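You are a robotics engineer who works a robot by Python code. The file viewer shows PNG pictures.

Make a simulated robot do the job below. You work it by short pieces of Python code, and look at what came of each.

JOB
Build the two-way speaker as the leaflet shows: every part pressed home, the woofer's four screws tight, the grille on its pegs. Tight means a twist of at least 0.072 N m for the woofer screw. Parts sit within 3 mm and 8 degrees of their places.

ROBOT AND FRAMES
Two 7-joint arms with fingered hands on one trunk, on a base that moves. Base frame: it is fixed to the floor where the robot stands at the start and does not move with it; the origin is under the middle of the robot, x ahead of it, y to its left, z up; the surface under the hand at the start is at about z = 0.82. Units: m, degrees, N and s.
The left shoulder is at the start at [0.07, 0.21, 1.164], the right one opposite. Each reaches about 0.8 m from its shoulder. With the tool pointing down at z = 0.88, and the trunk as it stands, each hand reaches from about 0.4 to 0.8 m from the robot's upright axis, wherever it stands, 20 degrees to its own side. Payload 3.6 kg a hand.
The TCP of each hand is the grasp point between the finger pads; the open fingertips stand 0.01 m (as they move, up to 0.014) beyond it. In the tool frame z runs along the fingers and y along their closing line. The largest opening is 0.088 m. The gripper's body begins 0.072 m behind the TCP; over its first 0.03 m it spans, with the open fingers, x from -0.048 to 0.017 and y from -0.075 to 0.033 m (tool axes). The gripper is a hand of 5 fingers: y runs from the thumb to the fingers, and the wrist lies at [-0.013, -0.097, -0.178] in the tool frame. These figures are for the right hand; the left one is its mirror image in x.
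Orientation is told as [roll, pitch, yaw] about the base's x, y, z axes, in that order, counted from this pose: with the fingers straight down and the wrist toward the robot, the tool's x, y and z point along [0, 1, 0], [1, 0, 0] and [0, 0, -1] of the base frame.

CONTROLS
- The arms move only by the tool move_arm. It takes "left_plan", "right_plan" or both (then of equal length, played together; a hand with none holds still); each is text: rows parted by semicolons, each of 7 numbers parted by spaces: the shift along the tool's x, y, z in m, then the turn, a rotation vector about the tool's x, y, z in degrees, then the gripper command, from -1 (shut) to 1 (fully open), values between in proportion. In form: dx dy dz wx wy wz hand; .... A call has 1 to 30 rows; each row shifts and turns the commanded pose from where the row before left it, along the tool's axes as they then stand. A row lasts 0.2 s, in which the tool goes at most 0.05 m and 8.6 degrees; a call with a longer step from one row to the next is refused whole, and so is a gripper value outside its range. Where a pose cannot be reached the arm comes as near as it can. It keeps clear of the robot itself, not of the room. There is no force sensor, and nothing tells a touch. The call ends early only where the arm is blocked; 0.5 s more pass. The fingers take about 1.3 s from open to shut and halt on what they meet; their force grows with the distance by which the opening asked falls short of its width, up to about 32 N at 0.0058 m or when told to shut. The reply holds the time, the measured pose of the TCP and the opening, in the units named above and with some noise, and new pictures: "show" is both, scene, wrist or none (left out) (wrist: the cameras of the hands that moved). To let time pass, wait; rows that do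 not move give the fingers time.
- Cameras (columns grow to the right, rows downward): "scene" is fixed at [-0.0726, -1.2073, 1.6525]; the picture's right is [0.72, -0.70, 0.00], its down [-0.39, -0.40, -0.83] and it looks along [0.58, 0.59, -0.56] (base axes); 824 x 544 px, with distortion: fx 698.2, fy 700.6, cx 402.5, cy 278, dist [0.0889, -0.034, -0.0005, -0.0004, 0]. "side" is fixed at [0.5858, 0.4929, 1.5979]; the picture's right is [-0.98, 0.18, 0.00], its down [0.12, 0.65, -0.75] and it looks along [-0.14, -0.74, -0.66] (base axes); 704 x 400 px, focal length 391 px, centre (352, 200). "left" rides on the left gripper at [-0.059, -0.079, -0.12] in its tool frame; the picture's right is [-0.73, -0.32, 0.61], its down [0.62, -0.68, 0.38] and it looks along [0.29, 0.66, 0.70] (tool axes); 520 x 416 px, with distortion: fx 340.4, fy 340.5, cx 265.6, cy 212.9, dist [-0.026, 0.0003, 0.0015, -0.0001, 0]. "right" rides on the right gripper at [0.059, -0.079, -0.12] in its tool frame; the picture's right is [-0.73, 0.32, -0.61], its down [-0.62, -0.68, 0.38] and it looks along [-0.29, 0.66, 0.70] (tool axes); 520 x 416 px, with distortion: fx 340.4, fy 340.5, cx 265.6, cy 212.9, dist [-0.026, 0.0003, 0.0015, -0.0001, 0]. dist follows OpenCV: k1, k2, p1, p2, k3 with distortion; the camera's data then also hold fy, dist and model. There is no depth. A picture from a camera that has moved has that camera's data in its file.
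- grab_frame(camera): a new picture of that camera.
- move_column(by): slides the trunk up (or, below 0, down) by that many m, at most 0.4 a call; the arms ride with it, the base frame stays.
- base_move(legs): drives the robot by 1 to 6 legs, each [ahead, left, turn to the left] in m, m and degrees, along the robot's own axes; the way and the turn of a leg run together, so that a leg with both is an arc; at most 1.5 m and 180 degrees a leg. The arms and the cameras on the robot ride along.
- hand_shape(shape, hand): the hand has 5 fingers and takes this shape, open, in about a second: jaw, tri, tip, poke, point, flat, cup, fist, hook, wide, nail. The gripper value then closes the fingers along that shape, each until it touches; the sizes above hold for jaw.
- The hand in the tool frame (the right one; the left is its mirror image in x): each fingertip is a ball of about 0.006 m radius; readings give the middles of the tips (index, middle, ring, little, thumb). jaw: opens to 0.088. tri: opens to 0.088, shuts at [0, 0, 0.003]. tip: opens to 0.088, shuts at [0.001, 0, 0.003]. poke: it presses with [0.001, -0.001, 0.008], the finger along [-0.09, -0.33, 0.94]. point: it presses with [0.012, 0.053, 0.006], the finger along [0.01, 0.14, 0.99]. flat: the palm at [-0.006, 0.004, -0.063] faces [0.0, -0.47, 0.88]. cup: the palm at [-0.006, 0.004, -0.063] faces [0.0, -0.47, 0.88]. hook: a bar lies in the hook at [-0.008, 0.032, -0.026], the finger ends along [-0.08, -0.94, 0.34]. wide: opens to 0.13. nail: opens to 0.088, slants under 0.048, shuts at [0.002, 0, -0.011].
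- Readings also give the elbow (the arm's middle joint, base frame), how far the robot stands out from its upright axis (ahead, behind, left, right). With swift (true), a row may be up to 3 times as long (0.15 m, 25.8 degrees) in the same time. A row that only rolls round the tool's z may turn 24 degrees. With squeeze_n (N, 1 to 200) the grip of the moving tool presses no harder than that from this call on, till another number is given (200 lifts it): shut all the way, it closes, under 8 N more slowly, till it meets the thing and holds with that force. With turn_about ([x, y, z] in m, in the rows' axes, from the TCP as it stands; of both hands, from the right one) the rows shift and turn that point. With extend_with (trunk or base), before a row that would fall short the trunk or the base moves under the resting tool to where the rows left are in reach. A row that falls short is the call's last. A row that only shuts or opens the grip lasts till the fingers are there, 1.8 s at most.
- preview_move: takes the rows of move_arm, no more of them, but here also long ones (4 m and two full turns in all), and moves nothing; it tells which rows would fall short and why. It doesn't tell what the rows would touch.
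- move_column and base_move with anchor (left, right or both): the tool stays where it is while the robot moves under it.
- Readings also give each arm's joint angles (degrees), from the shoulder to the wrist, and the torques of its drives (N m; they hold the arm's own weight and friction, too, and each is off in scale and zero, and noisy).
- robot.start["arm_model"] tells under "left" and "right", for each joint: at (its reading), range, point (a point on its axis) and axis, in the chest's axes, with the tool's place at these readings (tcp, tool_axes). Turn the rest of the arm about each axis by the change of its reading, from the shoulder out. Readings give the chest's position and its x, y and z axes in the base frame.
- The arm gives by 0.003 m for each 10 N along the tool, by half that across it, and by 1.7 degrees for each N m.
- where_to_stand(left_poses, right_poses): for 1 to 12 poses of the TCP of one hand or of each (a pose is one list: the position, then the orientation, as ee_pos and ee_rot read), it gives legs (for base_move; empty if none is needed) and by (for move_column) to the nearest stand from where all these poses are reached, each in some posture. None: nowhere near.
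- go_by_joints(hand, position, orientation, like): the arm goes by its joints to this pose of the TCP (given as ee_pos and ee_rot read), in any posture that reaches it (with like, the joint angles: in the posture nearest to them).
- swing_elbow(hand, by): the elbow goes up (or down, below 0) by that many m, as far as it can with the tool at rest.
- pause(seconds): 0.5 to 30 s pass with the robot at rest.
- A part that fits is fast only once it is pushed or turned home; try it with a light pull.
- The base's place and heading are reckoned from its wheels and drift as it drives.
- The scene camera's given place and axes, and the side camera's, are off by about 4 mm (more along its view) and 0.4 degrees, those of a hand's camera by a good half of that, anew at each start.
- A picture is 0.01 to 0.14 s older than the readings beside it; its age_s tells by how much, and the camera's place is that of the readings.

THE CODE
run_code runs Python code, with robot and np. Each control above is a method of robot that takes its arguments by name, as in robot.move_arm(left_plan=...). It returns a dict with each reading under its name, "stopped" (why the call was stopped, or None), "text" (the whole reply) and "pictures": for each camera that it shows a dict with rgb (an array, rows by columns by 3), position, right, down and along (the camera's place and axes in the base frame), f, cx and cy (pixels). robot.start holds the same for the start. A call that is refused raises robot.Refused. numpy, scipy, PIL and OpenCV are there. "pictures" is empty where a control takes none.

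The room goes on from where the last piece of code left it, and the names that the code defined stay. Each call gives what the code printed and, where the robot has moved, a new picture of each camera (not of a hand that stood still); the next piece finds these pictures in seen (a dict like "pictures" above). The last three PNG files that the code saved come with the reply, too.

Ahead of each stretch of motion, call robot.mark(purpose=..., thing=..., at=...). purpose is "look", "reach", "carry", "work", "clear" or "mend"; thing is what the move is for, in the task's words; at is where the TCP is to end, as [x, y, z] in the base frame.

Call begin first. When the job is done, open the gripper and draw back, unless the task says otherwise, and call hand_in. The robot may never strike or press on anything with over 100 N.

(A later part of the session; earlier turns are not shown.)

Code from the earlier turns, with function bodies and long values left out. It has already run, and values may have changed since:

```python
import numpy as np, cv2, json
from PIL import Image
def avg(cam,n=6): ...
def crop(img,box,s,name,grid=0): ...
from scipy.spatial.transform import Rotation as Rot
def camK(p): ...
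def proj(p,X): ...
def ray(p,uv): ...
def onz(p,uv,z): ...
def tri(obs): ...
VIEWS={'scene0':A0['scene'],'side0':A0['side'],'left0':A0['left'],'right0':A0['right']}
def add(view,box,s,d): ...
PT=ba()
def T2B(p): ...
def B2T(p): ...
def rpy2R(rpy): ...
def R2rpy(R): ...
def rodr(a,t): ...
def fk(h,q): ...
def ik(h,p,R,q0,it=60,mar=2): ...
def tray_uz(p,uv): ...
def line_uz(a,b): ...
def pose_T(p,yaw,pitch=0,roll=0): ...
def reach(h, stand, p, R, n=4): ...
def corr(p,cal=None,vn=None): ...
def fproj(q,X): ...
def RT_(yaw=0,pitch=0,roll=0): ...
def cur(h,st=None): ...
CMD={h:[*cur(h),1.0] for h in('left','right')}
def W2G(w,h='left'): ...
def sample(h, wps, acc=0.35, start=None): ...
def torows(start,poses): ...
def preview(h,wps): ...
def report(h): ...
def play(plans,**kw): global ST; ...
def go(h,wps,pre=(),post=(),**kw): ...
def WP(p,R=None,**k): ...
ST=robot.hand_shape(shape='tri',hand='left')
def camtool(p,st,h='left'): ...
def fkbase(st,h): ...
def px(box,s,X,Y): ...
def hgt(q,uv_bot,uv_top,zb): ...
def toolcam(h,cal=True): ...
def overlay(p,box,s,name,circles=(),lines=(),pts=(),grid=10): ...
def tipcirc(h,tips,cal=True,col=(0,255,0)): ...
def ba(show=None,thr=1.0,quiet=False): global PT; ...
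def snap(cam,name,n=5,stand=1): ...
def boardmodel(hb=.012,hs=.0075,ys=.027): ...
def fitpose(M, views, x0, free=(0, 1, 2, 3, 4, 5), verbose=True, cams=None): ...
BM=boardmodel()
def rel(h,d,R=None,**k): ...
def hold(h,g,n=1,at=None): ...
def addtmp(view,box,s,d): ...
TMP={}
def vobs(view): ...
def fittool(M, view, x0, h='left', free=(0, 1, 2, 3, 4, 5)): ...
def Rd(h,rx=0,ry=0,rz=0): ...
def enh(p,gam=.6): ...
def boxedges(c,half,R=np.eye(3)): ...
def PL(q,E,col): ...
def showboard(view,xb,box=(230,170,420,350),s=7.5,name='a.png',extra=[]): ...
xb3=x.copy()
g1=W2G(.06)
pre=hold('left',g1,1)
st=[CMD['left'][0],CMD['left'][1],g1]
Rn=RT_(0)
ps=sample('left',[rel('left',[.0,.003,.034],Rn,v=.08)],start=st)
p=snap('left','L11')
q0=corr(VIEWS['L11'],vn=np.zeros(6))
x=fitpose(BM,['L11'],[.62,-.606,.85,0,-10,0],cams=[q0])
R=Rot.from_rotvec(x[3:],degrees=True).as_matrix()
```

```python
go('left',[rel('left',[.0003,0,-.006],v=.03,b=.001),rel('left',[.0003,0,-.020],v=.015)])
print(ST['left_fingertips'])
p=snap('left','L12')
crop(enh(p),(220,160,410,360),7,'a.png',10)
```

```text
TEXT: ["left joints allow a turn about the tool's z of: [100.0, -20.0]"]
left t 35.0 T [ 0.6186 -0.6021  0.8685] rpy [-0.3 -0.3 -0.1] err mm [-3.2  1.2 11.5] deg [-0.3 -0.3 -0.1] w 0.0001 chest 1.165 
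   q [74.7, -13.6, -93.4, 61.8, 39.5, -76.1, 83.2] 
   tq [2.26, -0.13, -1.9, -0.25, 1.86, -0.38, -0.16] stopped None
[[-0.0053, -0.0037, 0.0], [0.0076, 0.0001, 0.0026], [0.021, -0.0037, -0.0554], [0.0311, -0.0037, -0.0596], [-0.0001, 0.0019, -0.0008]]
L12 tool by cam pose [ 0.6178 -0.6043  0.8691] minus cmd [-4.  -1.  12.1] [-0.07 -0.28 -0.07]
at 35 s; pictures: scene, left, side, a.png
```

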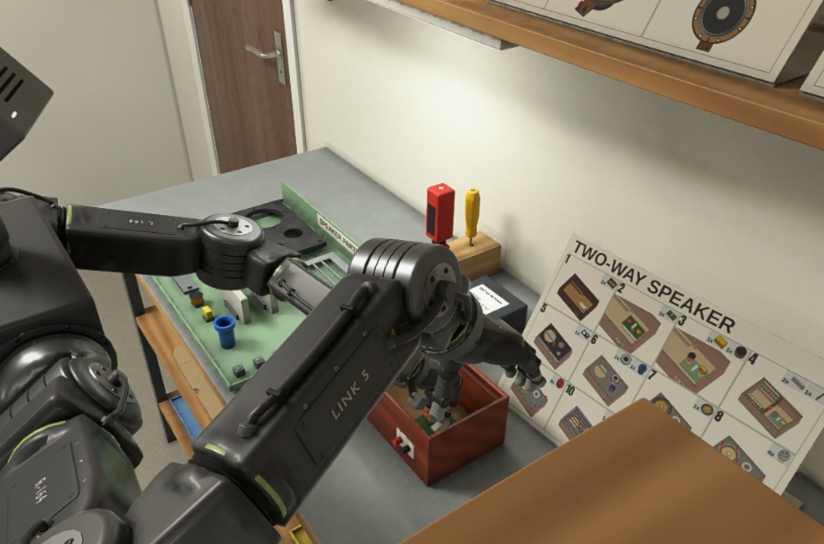

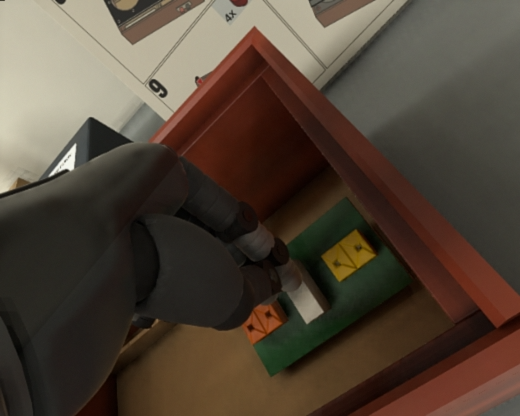

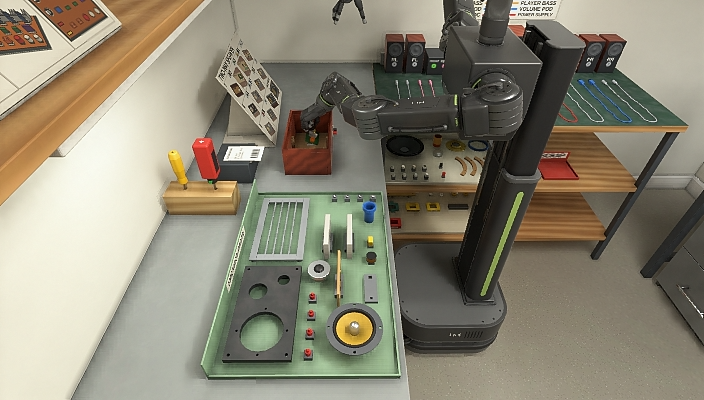

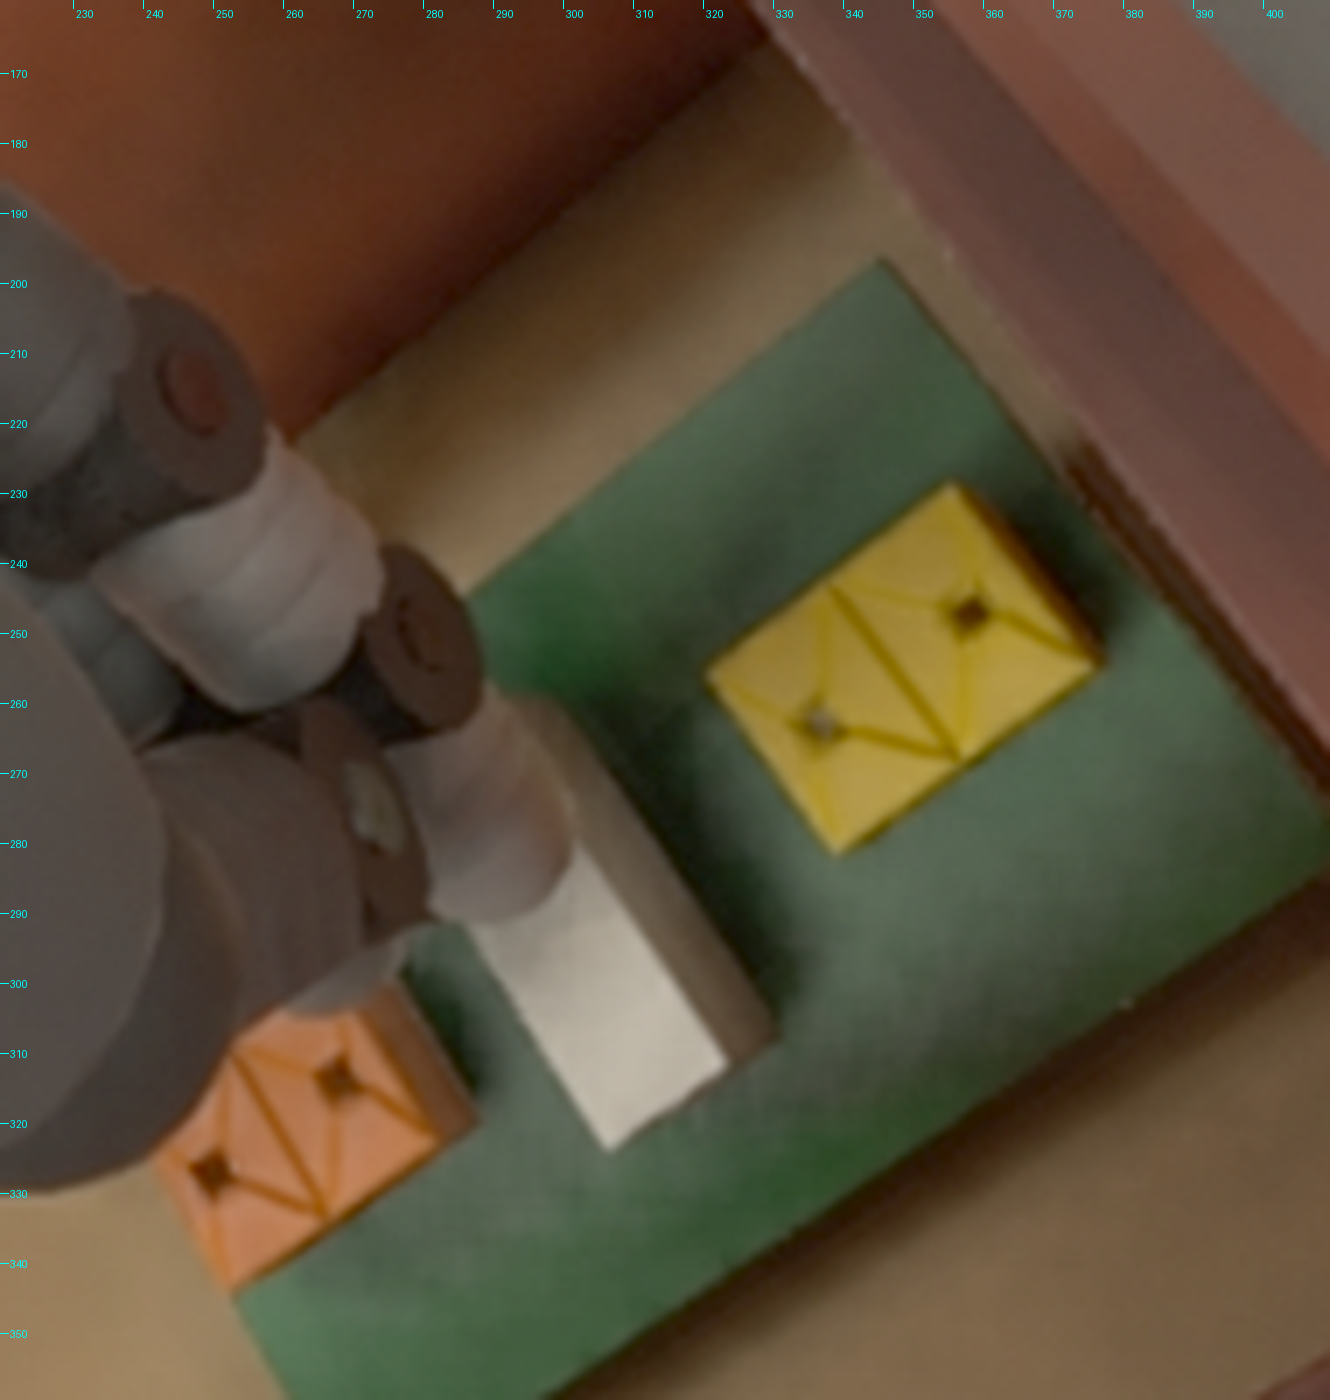

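```python
addtmp('L12',(220,160),7,dict(xo_pm=(881,256),yh_m=(968,612),yh_p=(820,721),oh_m=(337,1078),oh_p=(211,1172),ys_pm=(954,479),ys_pp=(703,674),ys_mp=(835,856),ys_mm=(1099,661),wbb_mm=(782,1036),wb_mm=(730,1064),wb_mp=(608,1153),os_mm=(440,1143),os_mp=(232,1291)))
q0=corr(VIEWS['L12'],vn=np.zeros(6))
x=fitpose(BM,['L12'],[.62,-.606,.85,0,-10,0],cams=[q0])
R=Rot.from_rotvec(x[3:],degrees=True).as_matrix()
for d in (.002,.006,.008,.010): print(d,x[:3]+R@[0,.03,-d],x[:3]+R@[0,-.03,-d])
print('block top',x[:3]+R@[0,0,.012],x[:3]+R@[.014,0,.012], 'far edge',x[:3]+R@[.024,0,0],'near',x[:3]+R@[-.024,0,0], x[:3]+R@[-.014,0,-.0016])
# cabinet as a reference in each view
for v in('L8','L9','L10','L11','L12'):
    print(v,np.round(fproj(corr(VIEWS[v],vn=np.zeros(6)),PT['c_pm'])[0],1))
ims=[]
for v in('L8','L9','L11','L12'):
    uv=fproj(corr(VIEWS[v],vn=np.zeros(6)),PT['c_pm'])[0]; b=(int(uv[0])-30,max(0,int(uv[1])-15)); b=b+(b[0]+60,b[1]+60)
    overlay(enh(VIEWS[v]),b,10,'t.png',pts=[(uv,(0,255,0))]); ims.append(np.array(Image.open('t.png')))
Image.fromarray(np.vstack([np.hstack(ims[:2]),np.hstack(ims[2:])])).save('a.png')
```

```text
['L12'] pose [ 0.6165 -0.6072  0.8476] [ -0.01 -21.13   0.26] rms 0.48 sd [0.33 0.31 0.65 0.74 0.9  0.26] [('xo_pm', [-0.1, -1.2]), ('os_mp', [-1.1, 0.2])]
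0.002 [ 0.6171 -0.5772  0.8457] [ 0.6173 -0.6372  0.8457]
0.006 [ 0.6185 -0.5772  0.842 ] [ 0.6188 -0.6372  0.842 ]
0.008 [ 0.6192 -0.5772  0.8401] [ 0.6195 -0.6372  0.8401]
0.01 [ 0.6199 -0.5772  0.8382] [ 0.6202 -0.6372  0.8383]
block top [ 0.6121 -0.6072  0.8588] [ 0.6252 -0.6072  0.8638] far edge [ 0.6389 -0.6071  0.8562] near [ 0.5941 -0.6073  0.8389] [ 0.604  -0.6073  0.841 ]
L8 [267.   46.5]
L9 [228.2   6.6]
L10 [203.4 -22.3]
L11 [265.5  38. ]
L12 [251.8  25.5]
at 35 s; pictures: t.png, a.png
```

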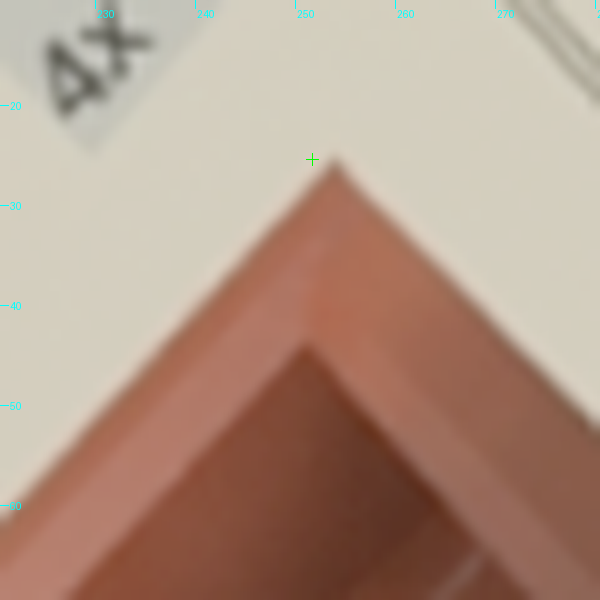

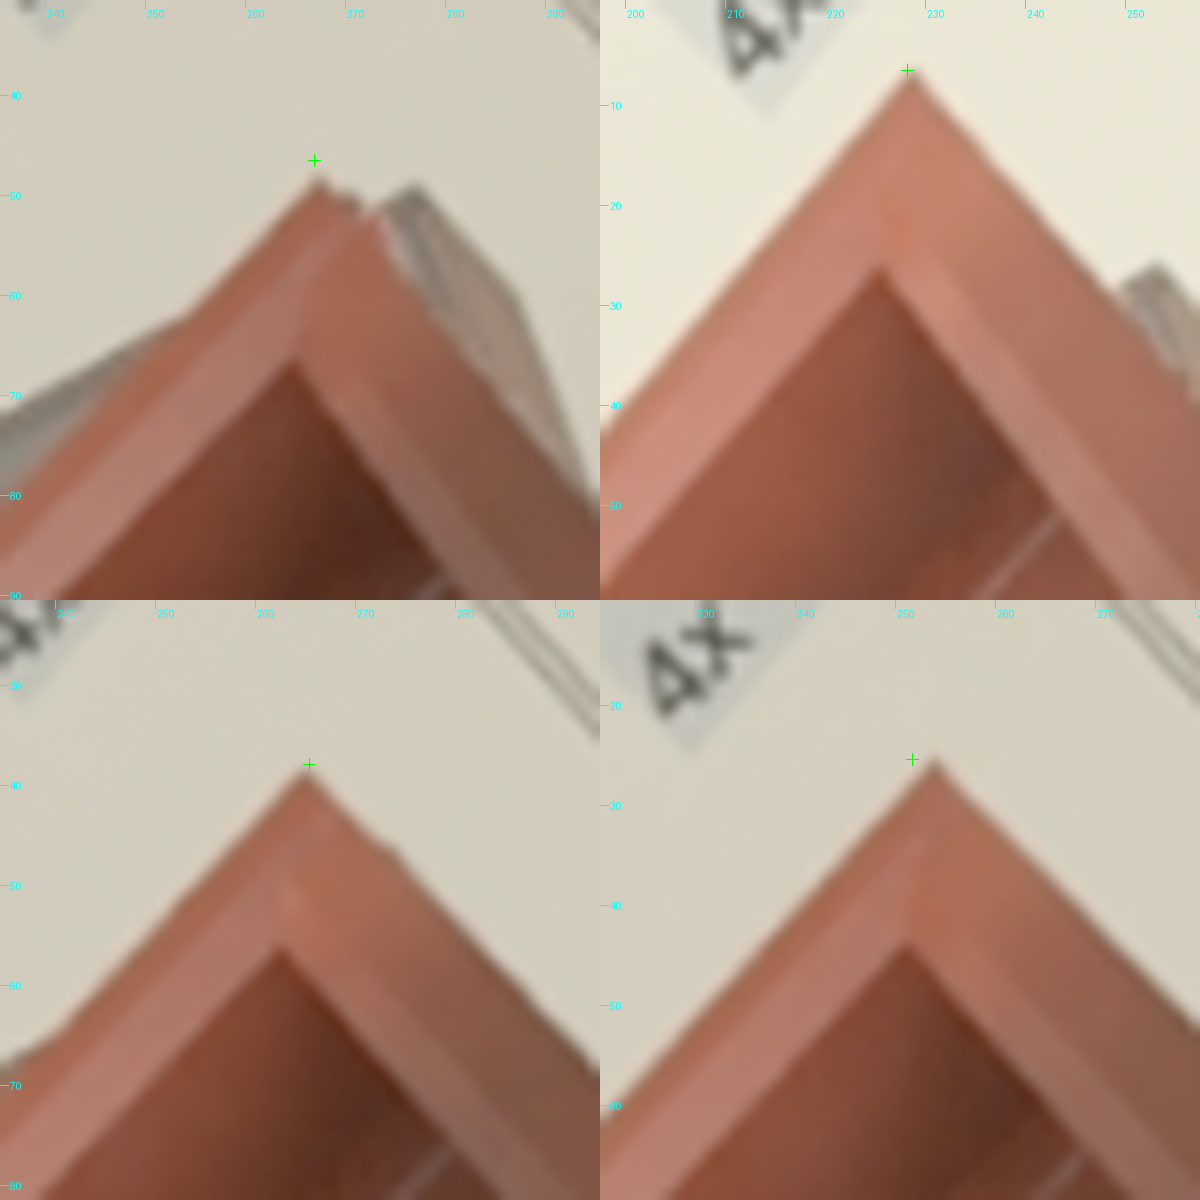

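```python
robot.mark(purpose='mend',thing='crossover board (level it and press it home)',at=T2B([.619,-.606,.852]).round(3).tolist())
ps=sample('left',[rel('left',[0,0,.012],v=.04,b=.002),rel('left',[-.0003,-.003,.019],v=.04)])
play({'left':ps+hold('left',W2G(.0305),1,ps[-1])})
print(ST['left_fingertips'])
p=snap('left','L13')
crop(enh(p),(230,170,420,370),7,'a.png',10)
```

```text
TEXT: ["left joints allow a turn about the tool's z of: [100.0, -20.0]"]
left t 36.9 T [ 0.6193 -0.6034  0.8765] rpy [0.2 0.2 0. ] err mm [-2.2  2.9  0.5] deg [0.2 0.2 0. ] w 0.0305 chest 1.1651 
   q [75.5, -13.7, -92.5, 62.7, 40.1, -77.7, 82.8] 
   tq [17.98, -2.78, 3.73, 0.65, -0.47, 0.09, 0.07] stopped None
[[-0.0072, 0.0219, 0.003], [0.0067, 0.0213, 0.0029], [0.0208, -0.0055, -0.0468], [0.0299, -0.007, -0.0517], [0.0004, -0.0219, 0.0019]]
L13 tool by cam pose [ 0.6194 -0.6062  0.8773] minus cmd [-2.1  0.1  1.3] [ 0.25  0.21 -0.08]
at 37 s; pictures: scene, left, side, a.png
```

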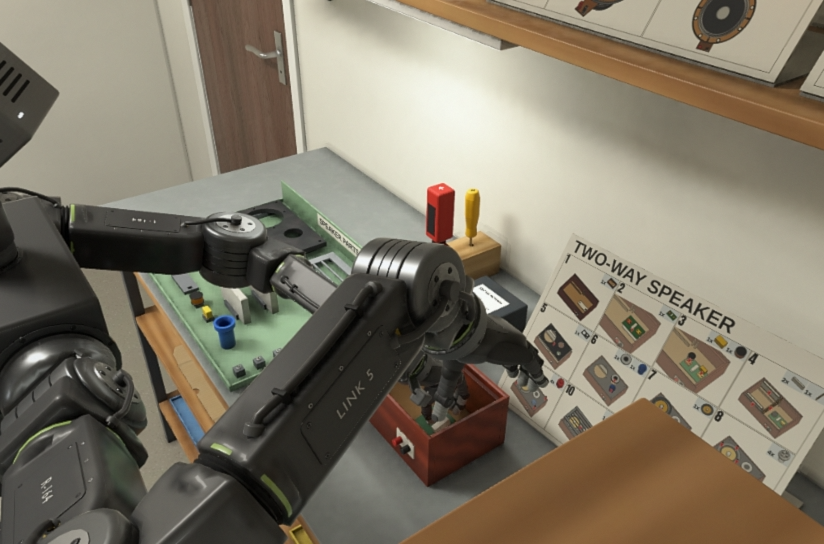

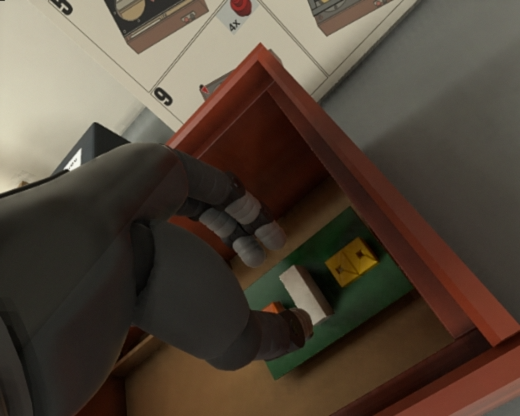

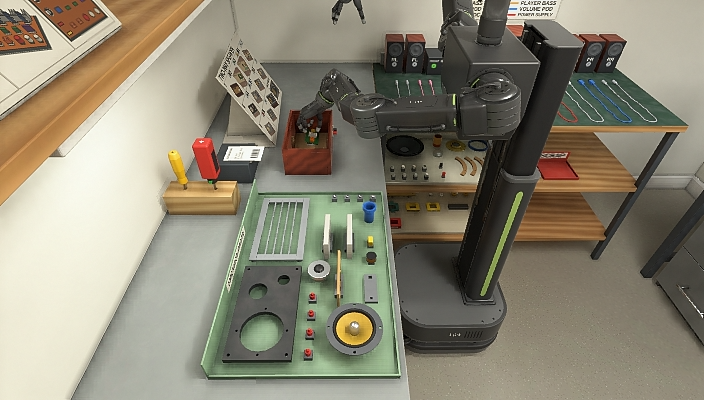

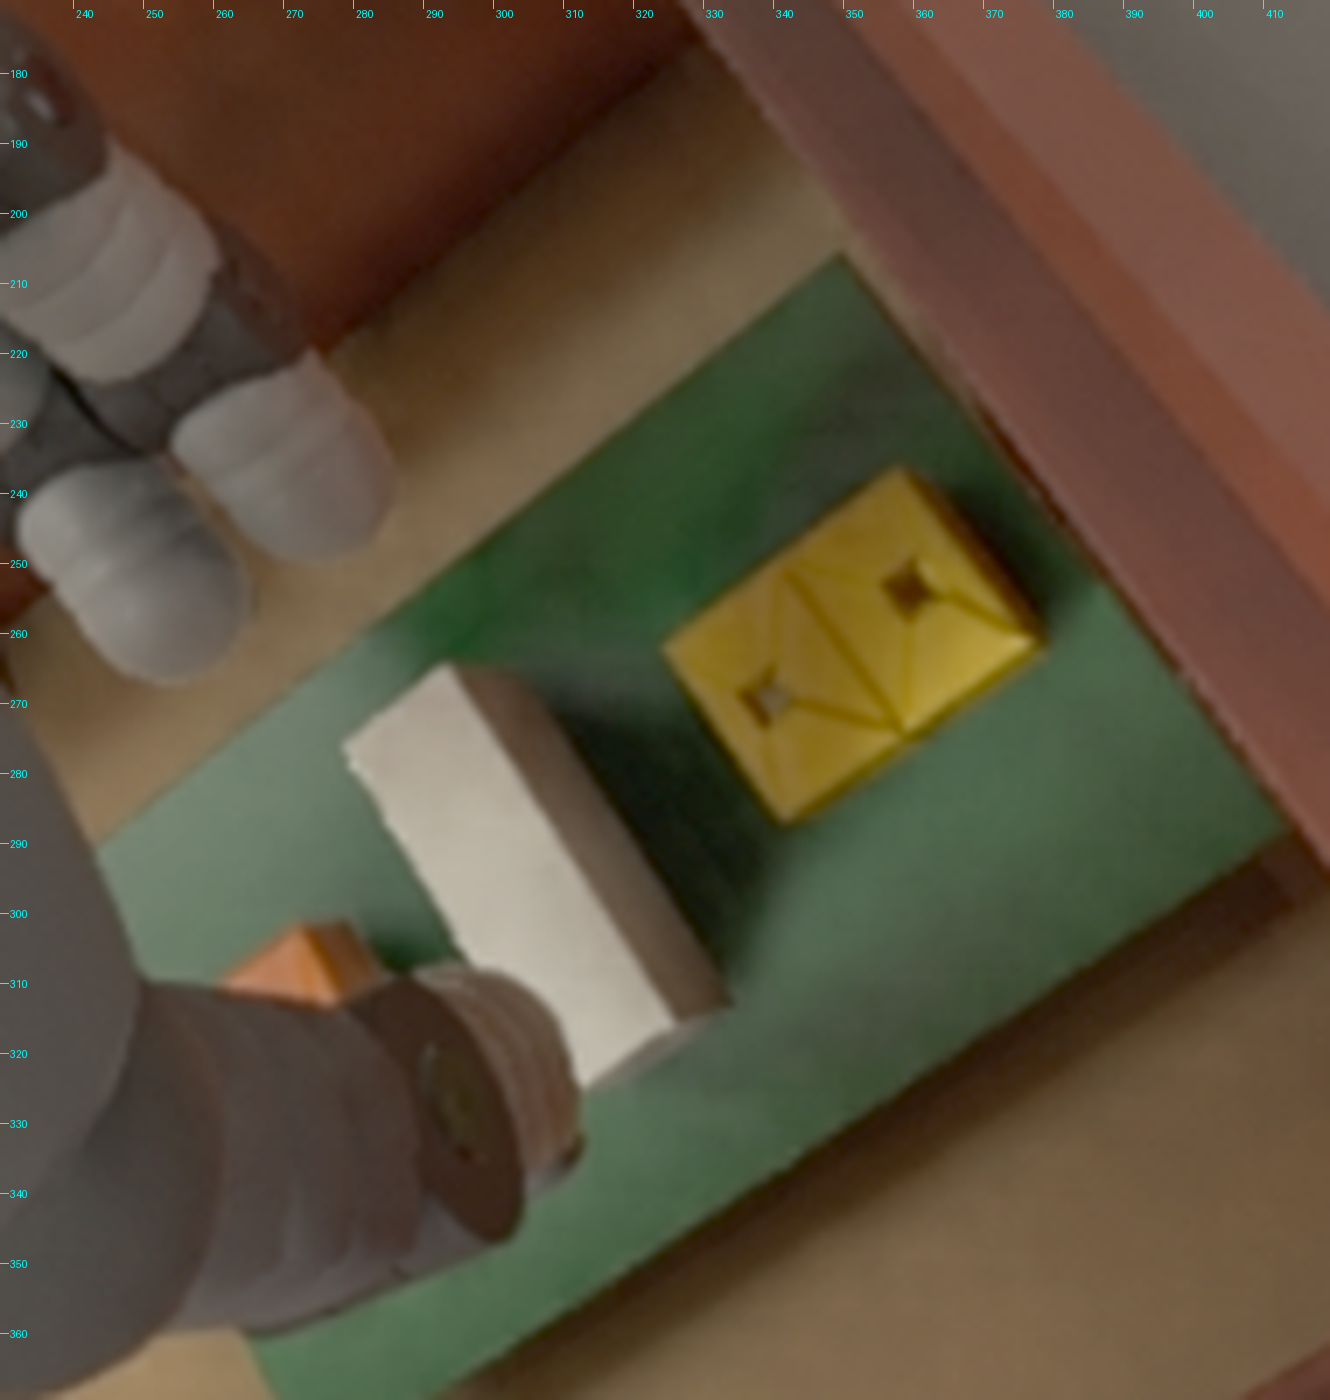

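```python
addtmp('L13',(230,170),7,dict(xo_pm=(839,251),yh_m=(905,590),yh_p=(767,697),ys_pm=(899,464),ys_pp=(660,650),ys_mp=(782,828),ys_mm=(1036,638),wbb_mm=(735,1002),wb_mm=(676,1024),wb_pm=(445,661),wb_pp=(340,745),os_pm=(302,924)))
q0=corr(VIEWS['L13'],vn=np.zeros(6))
x=fitpose(BM,['L13'],[.62,-.606,.85,0,-10,0],cams=[q0])
R=Rot.from_rotvec(x[3:],degrees=True).as_matrix()
print('pins',x[:3]+R@[0,.03,-.008],x[:3]+R@[0,-.03,-.008])
print('block top',x[:3]+R@[-.014,0,.012],x[:3]+R@[.014,0,.012], 'far edge',x[:3]+R@[.024,0,0],'near',x[:3]+R@[-.024,0,0])
```

```text
['L13'] pose [ 0.6176 -0.6067  0.8485] [ -0.05 -15.63   0.41] rms 0.48 sd [0.43 0.28 0.66 0.93 1.05 0.36] [('yh_m', [1.1, -0.1]), ('wbb_mm', [0.2, 1.0])]
pins [ 0.6196 -0.5767  0.8407] [ 0.62   -0.6367  0.8408]
block top [ 0.6009 -0.6068  0.8563] [ 0.6279 -0.6066  0.8638] far edge [ 0.6407 -0.6065  0.855 ] near [ 0.5945 -0.6069  0.842 ]
at 37 s; pictures: none, as the robot has not moved
```

```python
go('left',[rel('left',[-.0005,-.0003,-.010],v=.03,b=.001),rel('left',[-.0005,-.0003,-.030],v=.015)])
print(ST['left_fingertips'])
p=snap('left','L14')
crop(enh(p),(210,160,400,360),7,'a.png',10)
```

```text
TEXT: ["left joints allow a turn about the tool's z of: [100.0, -10.0]"]
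left t 39.1 T [ 0.6185 -0.6042  0.8528] rpy [ 0.  -0.2  0. ] err mm [-2.5  2.4  6.8] deg [ 0.  -0.2  0. ] w 0.0292 chest 1.1648 
   q [74.1, -14.5, -95.3, 60.3, 39.6, -74.7, 84.2] 
   tq [9.28, -1.9, 0.66, 0.59, 1.06, -0.23, -0.04] stopped None
[[-0.0068, 0.0211, 0.0048], [0.0073, 0.0202, 0.0027], [0.0208, -0.0055, -0.0468], [0.0299, -0.007, -0.0517], [0.0003, -0.0215, 0.0035]]
L14 tool by cam pose [ 0.6185 -0.6052  0.8533] minus cmd [-2.5  1.4  7.3] [ 0.09 -0.19 -0.13]
at 39 s; pictures: scene, left, side, a.png
```

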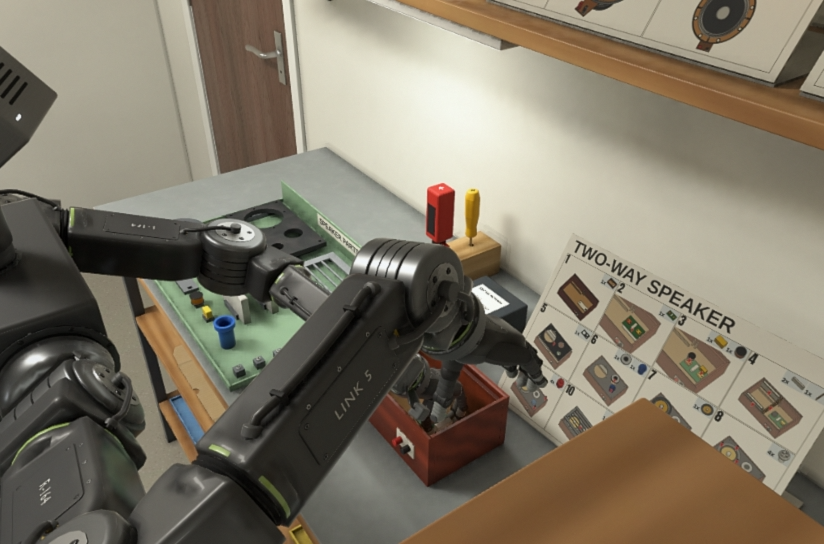

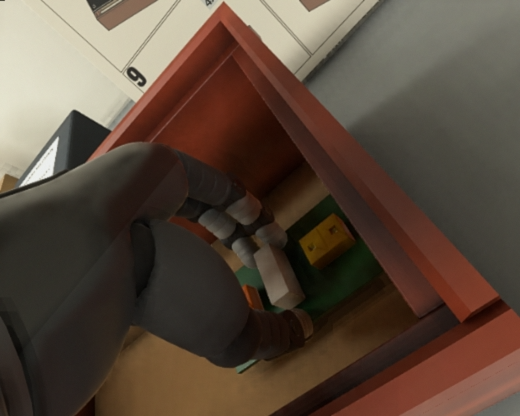

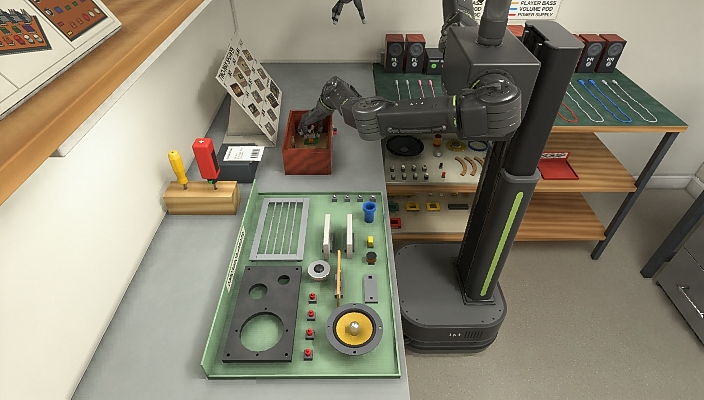

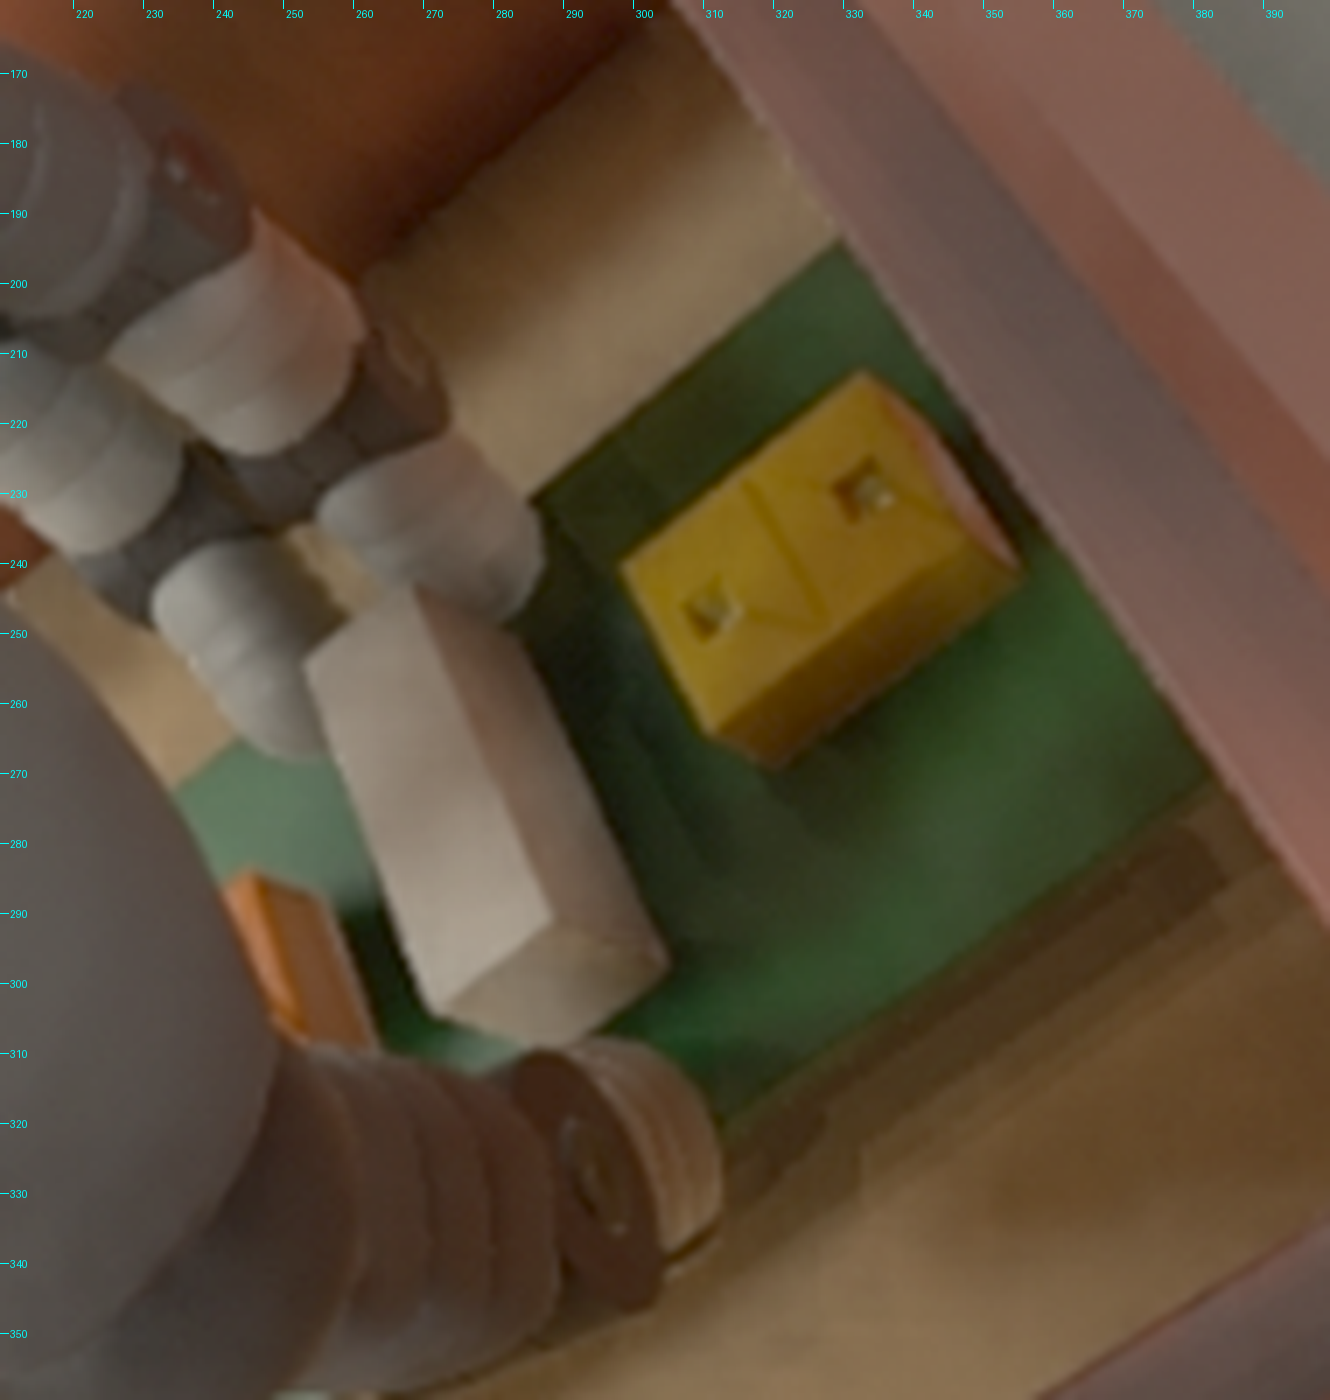

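```python
addtmp('L14',(210,160),7,dict(yh_m=(864,490),yh_p=(711,610),ys_pm=(864,367),ys_pp=(619,568),ys_mp=(708,738),ys_mm=(963,535),wbb_mm=(671,967),wb_mm=(553,918),wb_mp=(434,1012),wb_pm=(415,583),wb_pp=(302,664),os_pm=(248,870)))
q0=corr(VIEWS['L14'],vn=np.zeros(6))
x=fitpose(BM,['L14'],[.62,-.606,.85,0,0,0],cams=[q0])
x=fitpose(BM,['L14'],[.6195,-.6063,.85,0,0,0.2],free=(2,3,4),cams=[q0])
```

```text
['L14'] pose [ 0.6208 -0.6052  0.8436] [0.17 2.52 0.54] rms 0.43 sd [0.37 0.25 0.48 0.58 0.64 0.37] [('ys_pm', [-0.2, 0.9])]
['L14'] pose [ 0.6195 -0.6063  0.8453] [-1.33  2.82  0.2 ] rms 0.69 sd [0.33 0.54 0.97] [('yh_m', [-0.0, -1.0]), ('ys_mp', [-0.1, -0.9]), ('ys_mm', [1.0, -1.5]), ('wb_mp', [-0.4, 0.9]), ('wb_pm', [-0.6, -1.2])]
at 39 s; pictures: none, as the robot has not moved
```

```python
robot.mark(purpose='work',thing='crossover board (press it home)',at=T2B([.619,-.606,.852]).round(3).tolist())
go('left',[rel('left',[0,0,-.004],Rd('left',0,-1.5,0),v=.015)])
print(ST['left_fingertips'])
p=snap('left','L15')
def track(v0,v1,names=None,win=9,src=None,guess=None):
    # carry clicked points of view v0 over to v1 (Lucas-Kanade on enlarged pictures)
    o=vobs(v0) if src is None else src; ns=[n for n in o if names is None or n in names]
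    S=3
    def g(v):
        a=cv2.resize(enh(VIEWS[v]),None,fx=S,fy=S,interpolation=cv2.INTER_CUBIC); return cv2.cvtColor(a,cv2.COLOR_RGB2GRAY)
    p0=np.float32([(o[n]+.5)*S-.5 for n in ns]).reshape(-1,1,2)
    p1i=p0.copy() if guess is None else np.float32([(guess[n]+.5)*S-.5 for n in ns]).reshape(-1,1,2)
    p1,st,er=cv2.calcOpticalFlowPyrLK(g(v0),g(v1),p0,p1i,winSize=(win*S,win*S),maxLevel=2,flags=cv2.OPTFLOW_USE_INITIAL_FLOW)
    return {n:(q+.5)/S-.5 for n,q,s in zip(ns,p1.reshape(-1,2),st.ravel()) if s}
TMP['L15']=track('L14','L15')
q0=corr(VIEWS['L15'],vn=np.zeros(6))
x=fitpose(BM,['L15'],[.62,-.606,.85,0,0,0],cams=[q0])
xb3=x.copy(); xb3[:3]-=B2T(VIEWS['L15']['tool'][0])
showboard('L15',xb3,box=(210,160,400,360),s=7)
```

```text
TEXT: ["left joints allow a turn about the tool's z of: [100.0, -10.0]"]
left t 40.0 T [ 0.6185 -0.6049  0.852 ] rpy [-0.2 -2.   0.1] err mm [-2.5  1.7 10. ] deg [-0.2 -0.5  0.1] w 0.0306 chest 1.1625 
   q [73.8, -14.3, -96.1, 61.2, 37.7, -74.6, 85.9] 
   tq [5.09, -1.14, -0.63, 0.52, 1.8, -0.1, -0.15] stopped None
[[-0.0073, 0.0206, 0.0031], [0.0073, 0.0202, 0.0027], [0.0208, -0.0055, -0.0468], [0.0299, -0.007, -0.0517], [0.0003, -0.0215, 0.0035]]
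L15 tool by cam pose [ 0.6173 -0.6058  0.8517] minus cmd [-3.7  0.8  9.7] [-0.04 -0.43  0.09]
['L15'] pose [ 0.6196 -0.606   0.8424] [0.28 1.24 0.67] rms 0.51 sd [0.48 0.31 0.59 0.73 0.83 0.48] [('ys_pm', [-0.3, 1.2])]
at 40 s; pictures: scene, side, a.png
```

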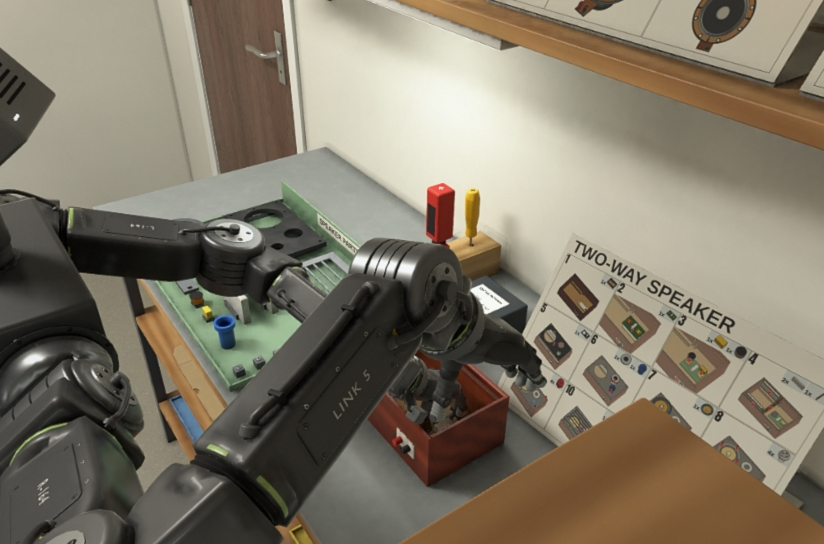

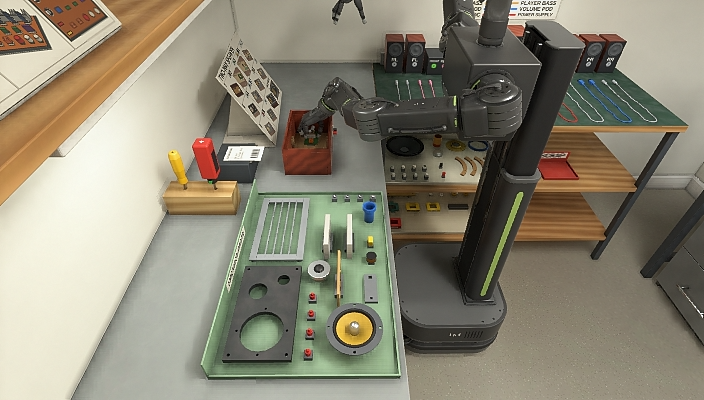

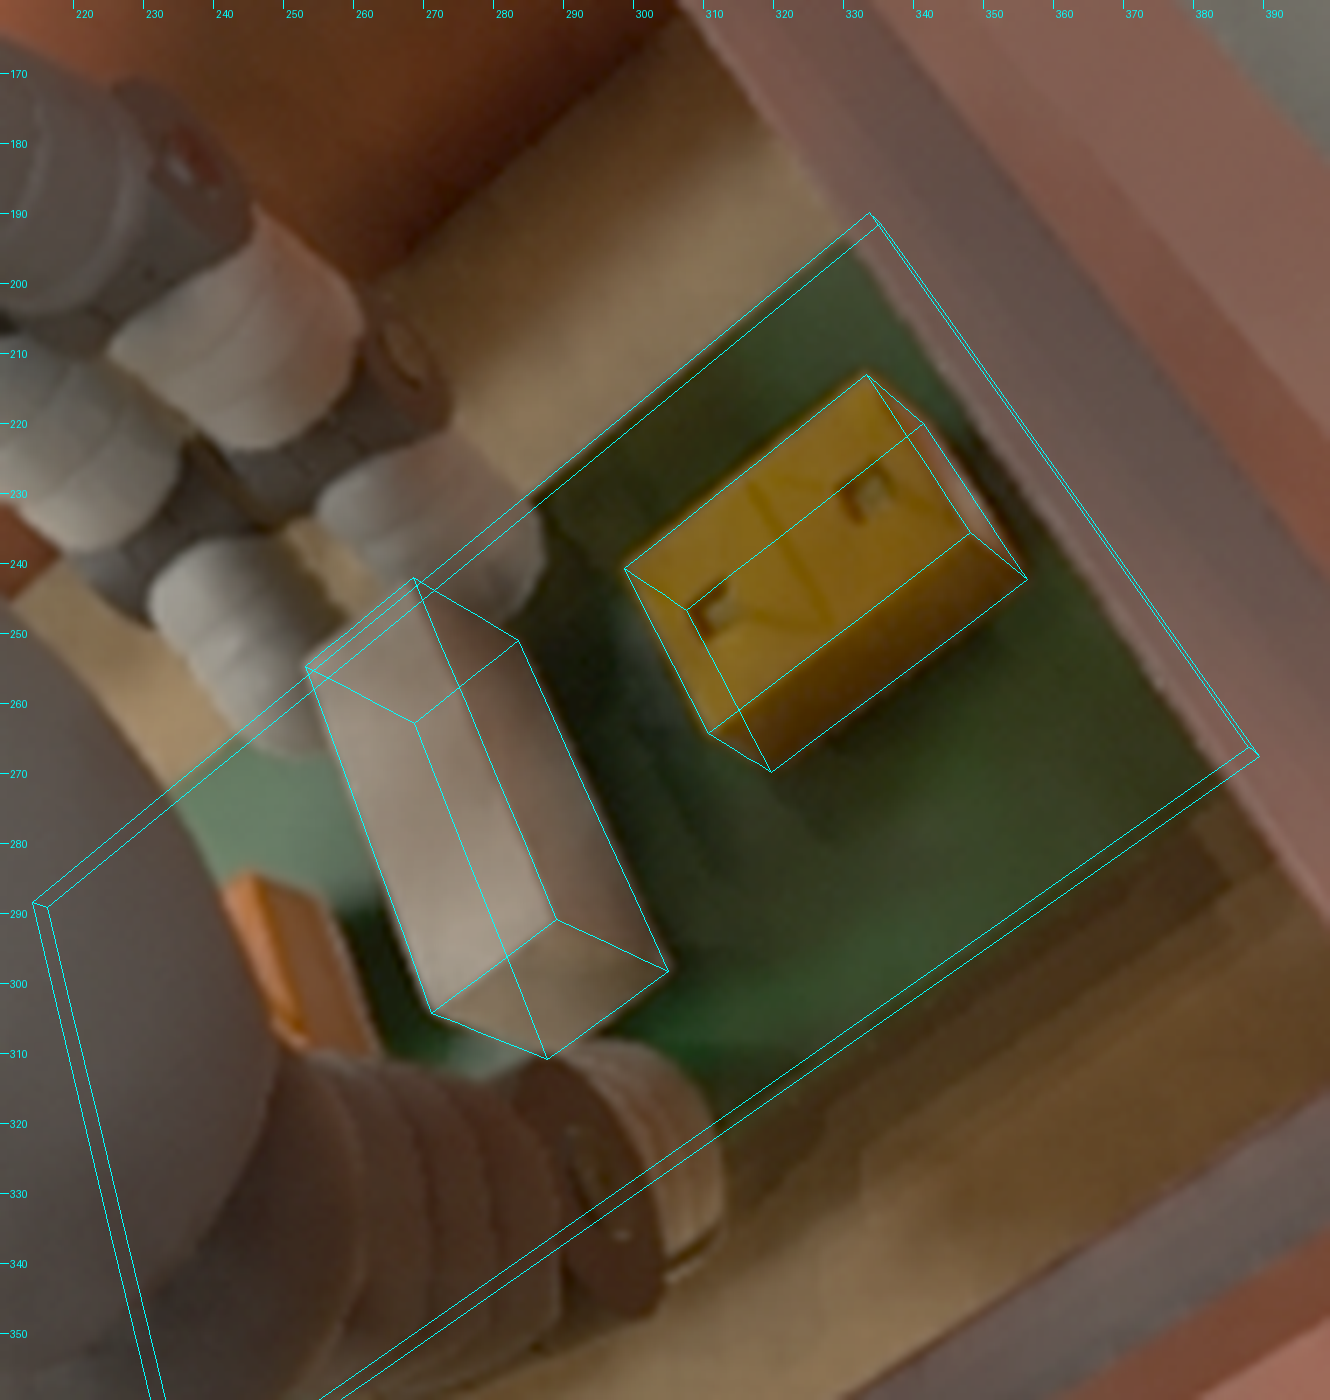

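```python
ps=sample('left',[rel('left',[.0005,0,.0105],RT_(0),v=.03)])
ps+=hold('left',-1,1,ps[-1])
st=list(ps[-1])
ps+=sample('left',[dict(p=st[0]+[0,0,.0025],v=.01)],start=st)
play({'left':ps},squeeze_n=4)
print(ST['left_fingertips'])
p=snap('left','L16')
TMP['L16']=track('L15','L16',names=['yh_m','yh_p','ys_pm','ys_pp','ys_mp','ys_mm','wbb_mm','os_pm','wb_mm'])
q0=corr(VIEWS['L16'],vn=np.zeros(6))
x=fitpose(BM,['L16'],[.62,-.606,.85,0,0,0],cams=[q0])
xb3=np.r_[np.array([.6196,-.6062,.843])-B2T(VIEWS['L16']['tool'][0]),0,.5,.3]
showboard('L16',xb3,box=(210,160,400,360),s=7)
```

```text
TEXT: ["left joints allow a turn about the tool's z of: [100.0, -10.0]"]
left t 41.8 T [ 0.6193 -0.6048  0.854 ] rpy [-0.1  0.1  0.1] err mm [-2.2  1.8 -1. ] deg [-0.1  0.1  0.1] w 0.0213 chest 1.1623 
   q [74.2, -14.1, -94.8, 61.1, 39.6, -75.3, 84.2] 
   tq [20.17, -4.16, 4.54, 0.93, -0.57, 0.41, 0.1] stopped None
[[-0.0062, 0.0163, 0.0033], [0.0069, 0.018, 0.0045], [0.0209, -0.0061, -0.0501], [0.0302, -0.0076, -0.0557], [0.0004, -0.0189, 0.0019]]
L16 tool by cam pose [ 0.6195 -0.6051  0.8543] minus cmd [-2.   1.5 -0.7] [0.01 0.14 0.17]
['L16'] pose [ 0.6201 -0.6059  0.8439] [0.77 1.18 0.82] rms 1.73 sd [2.03 1.21 2.65 2.77 4.62 1.99] [('ys_mm', [-0.8, -7.0]), ('wb_mm', [1.9, 0.4])]
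at 42 s; pictures: scene, left, side, a.png
```

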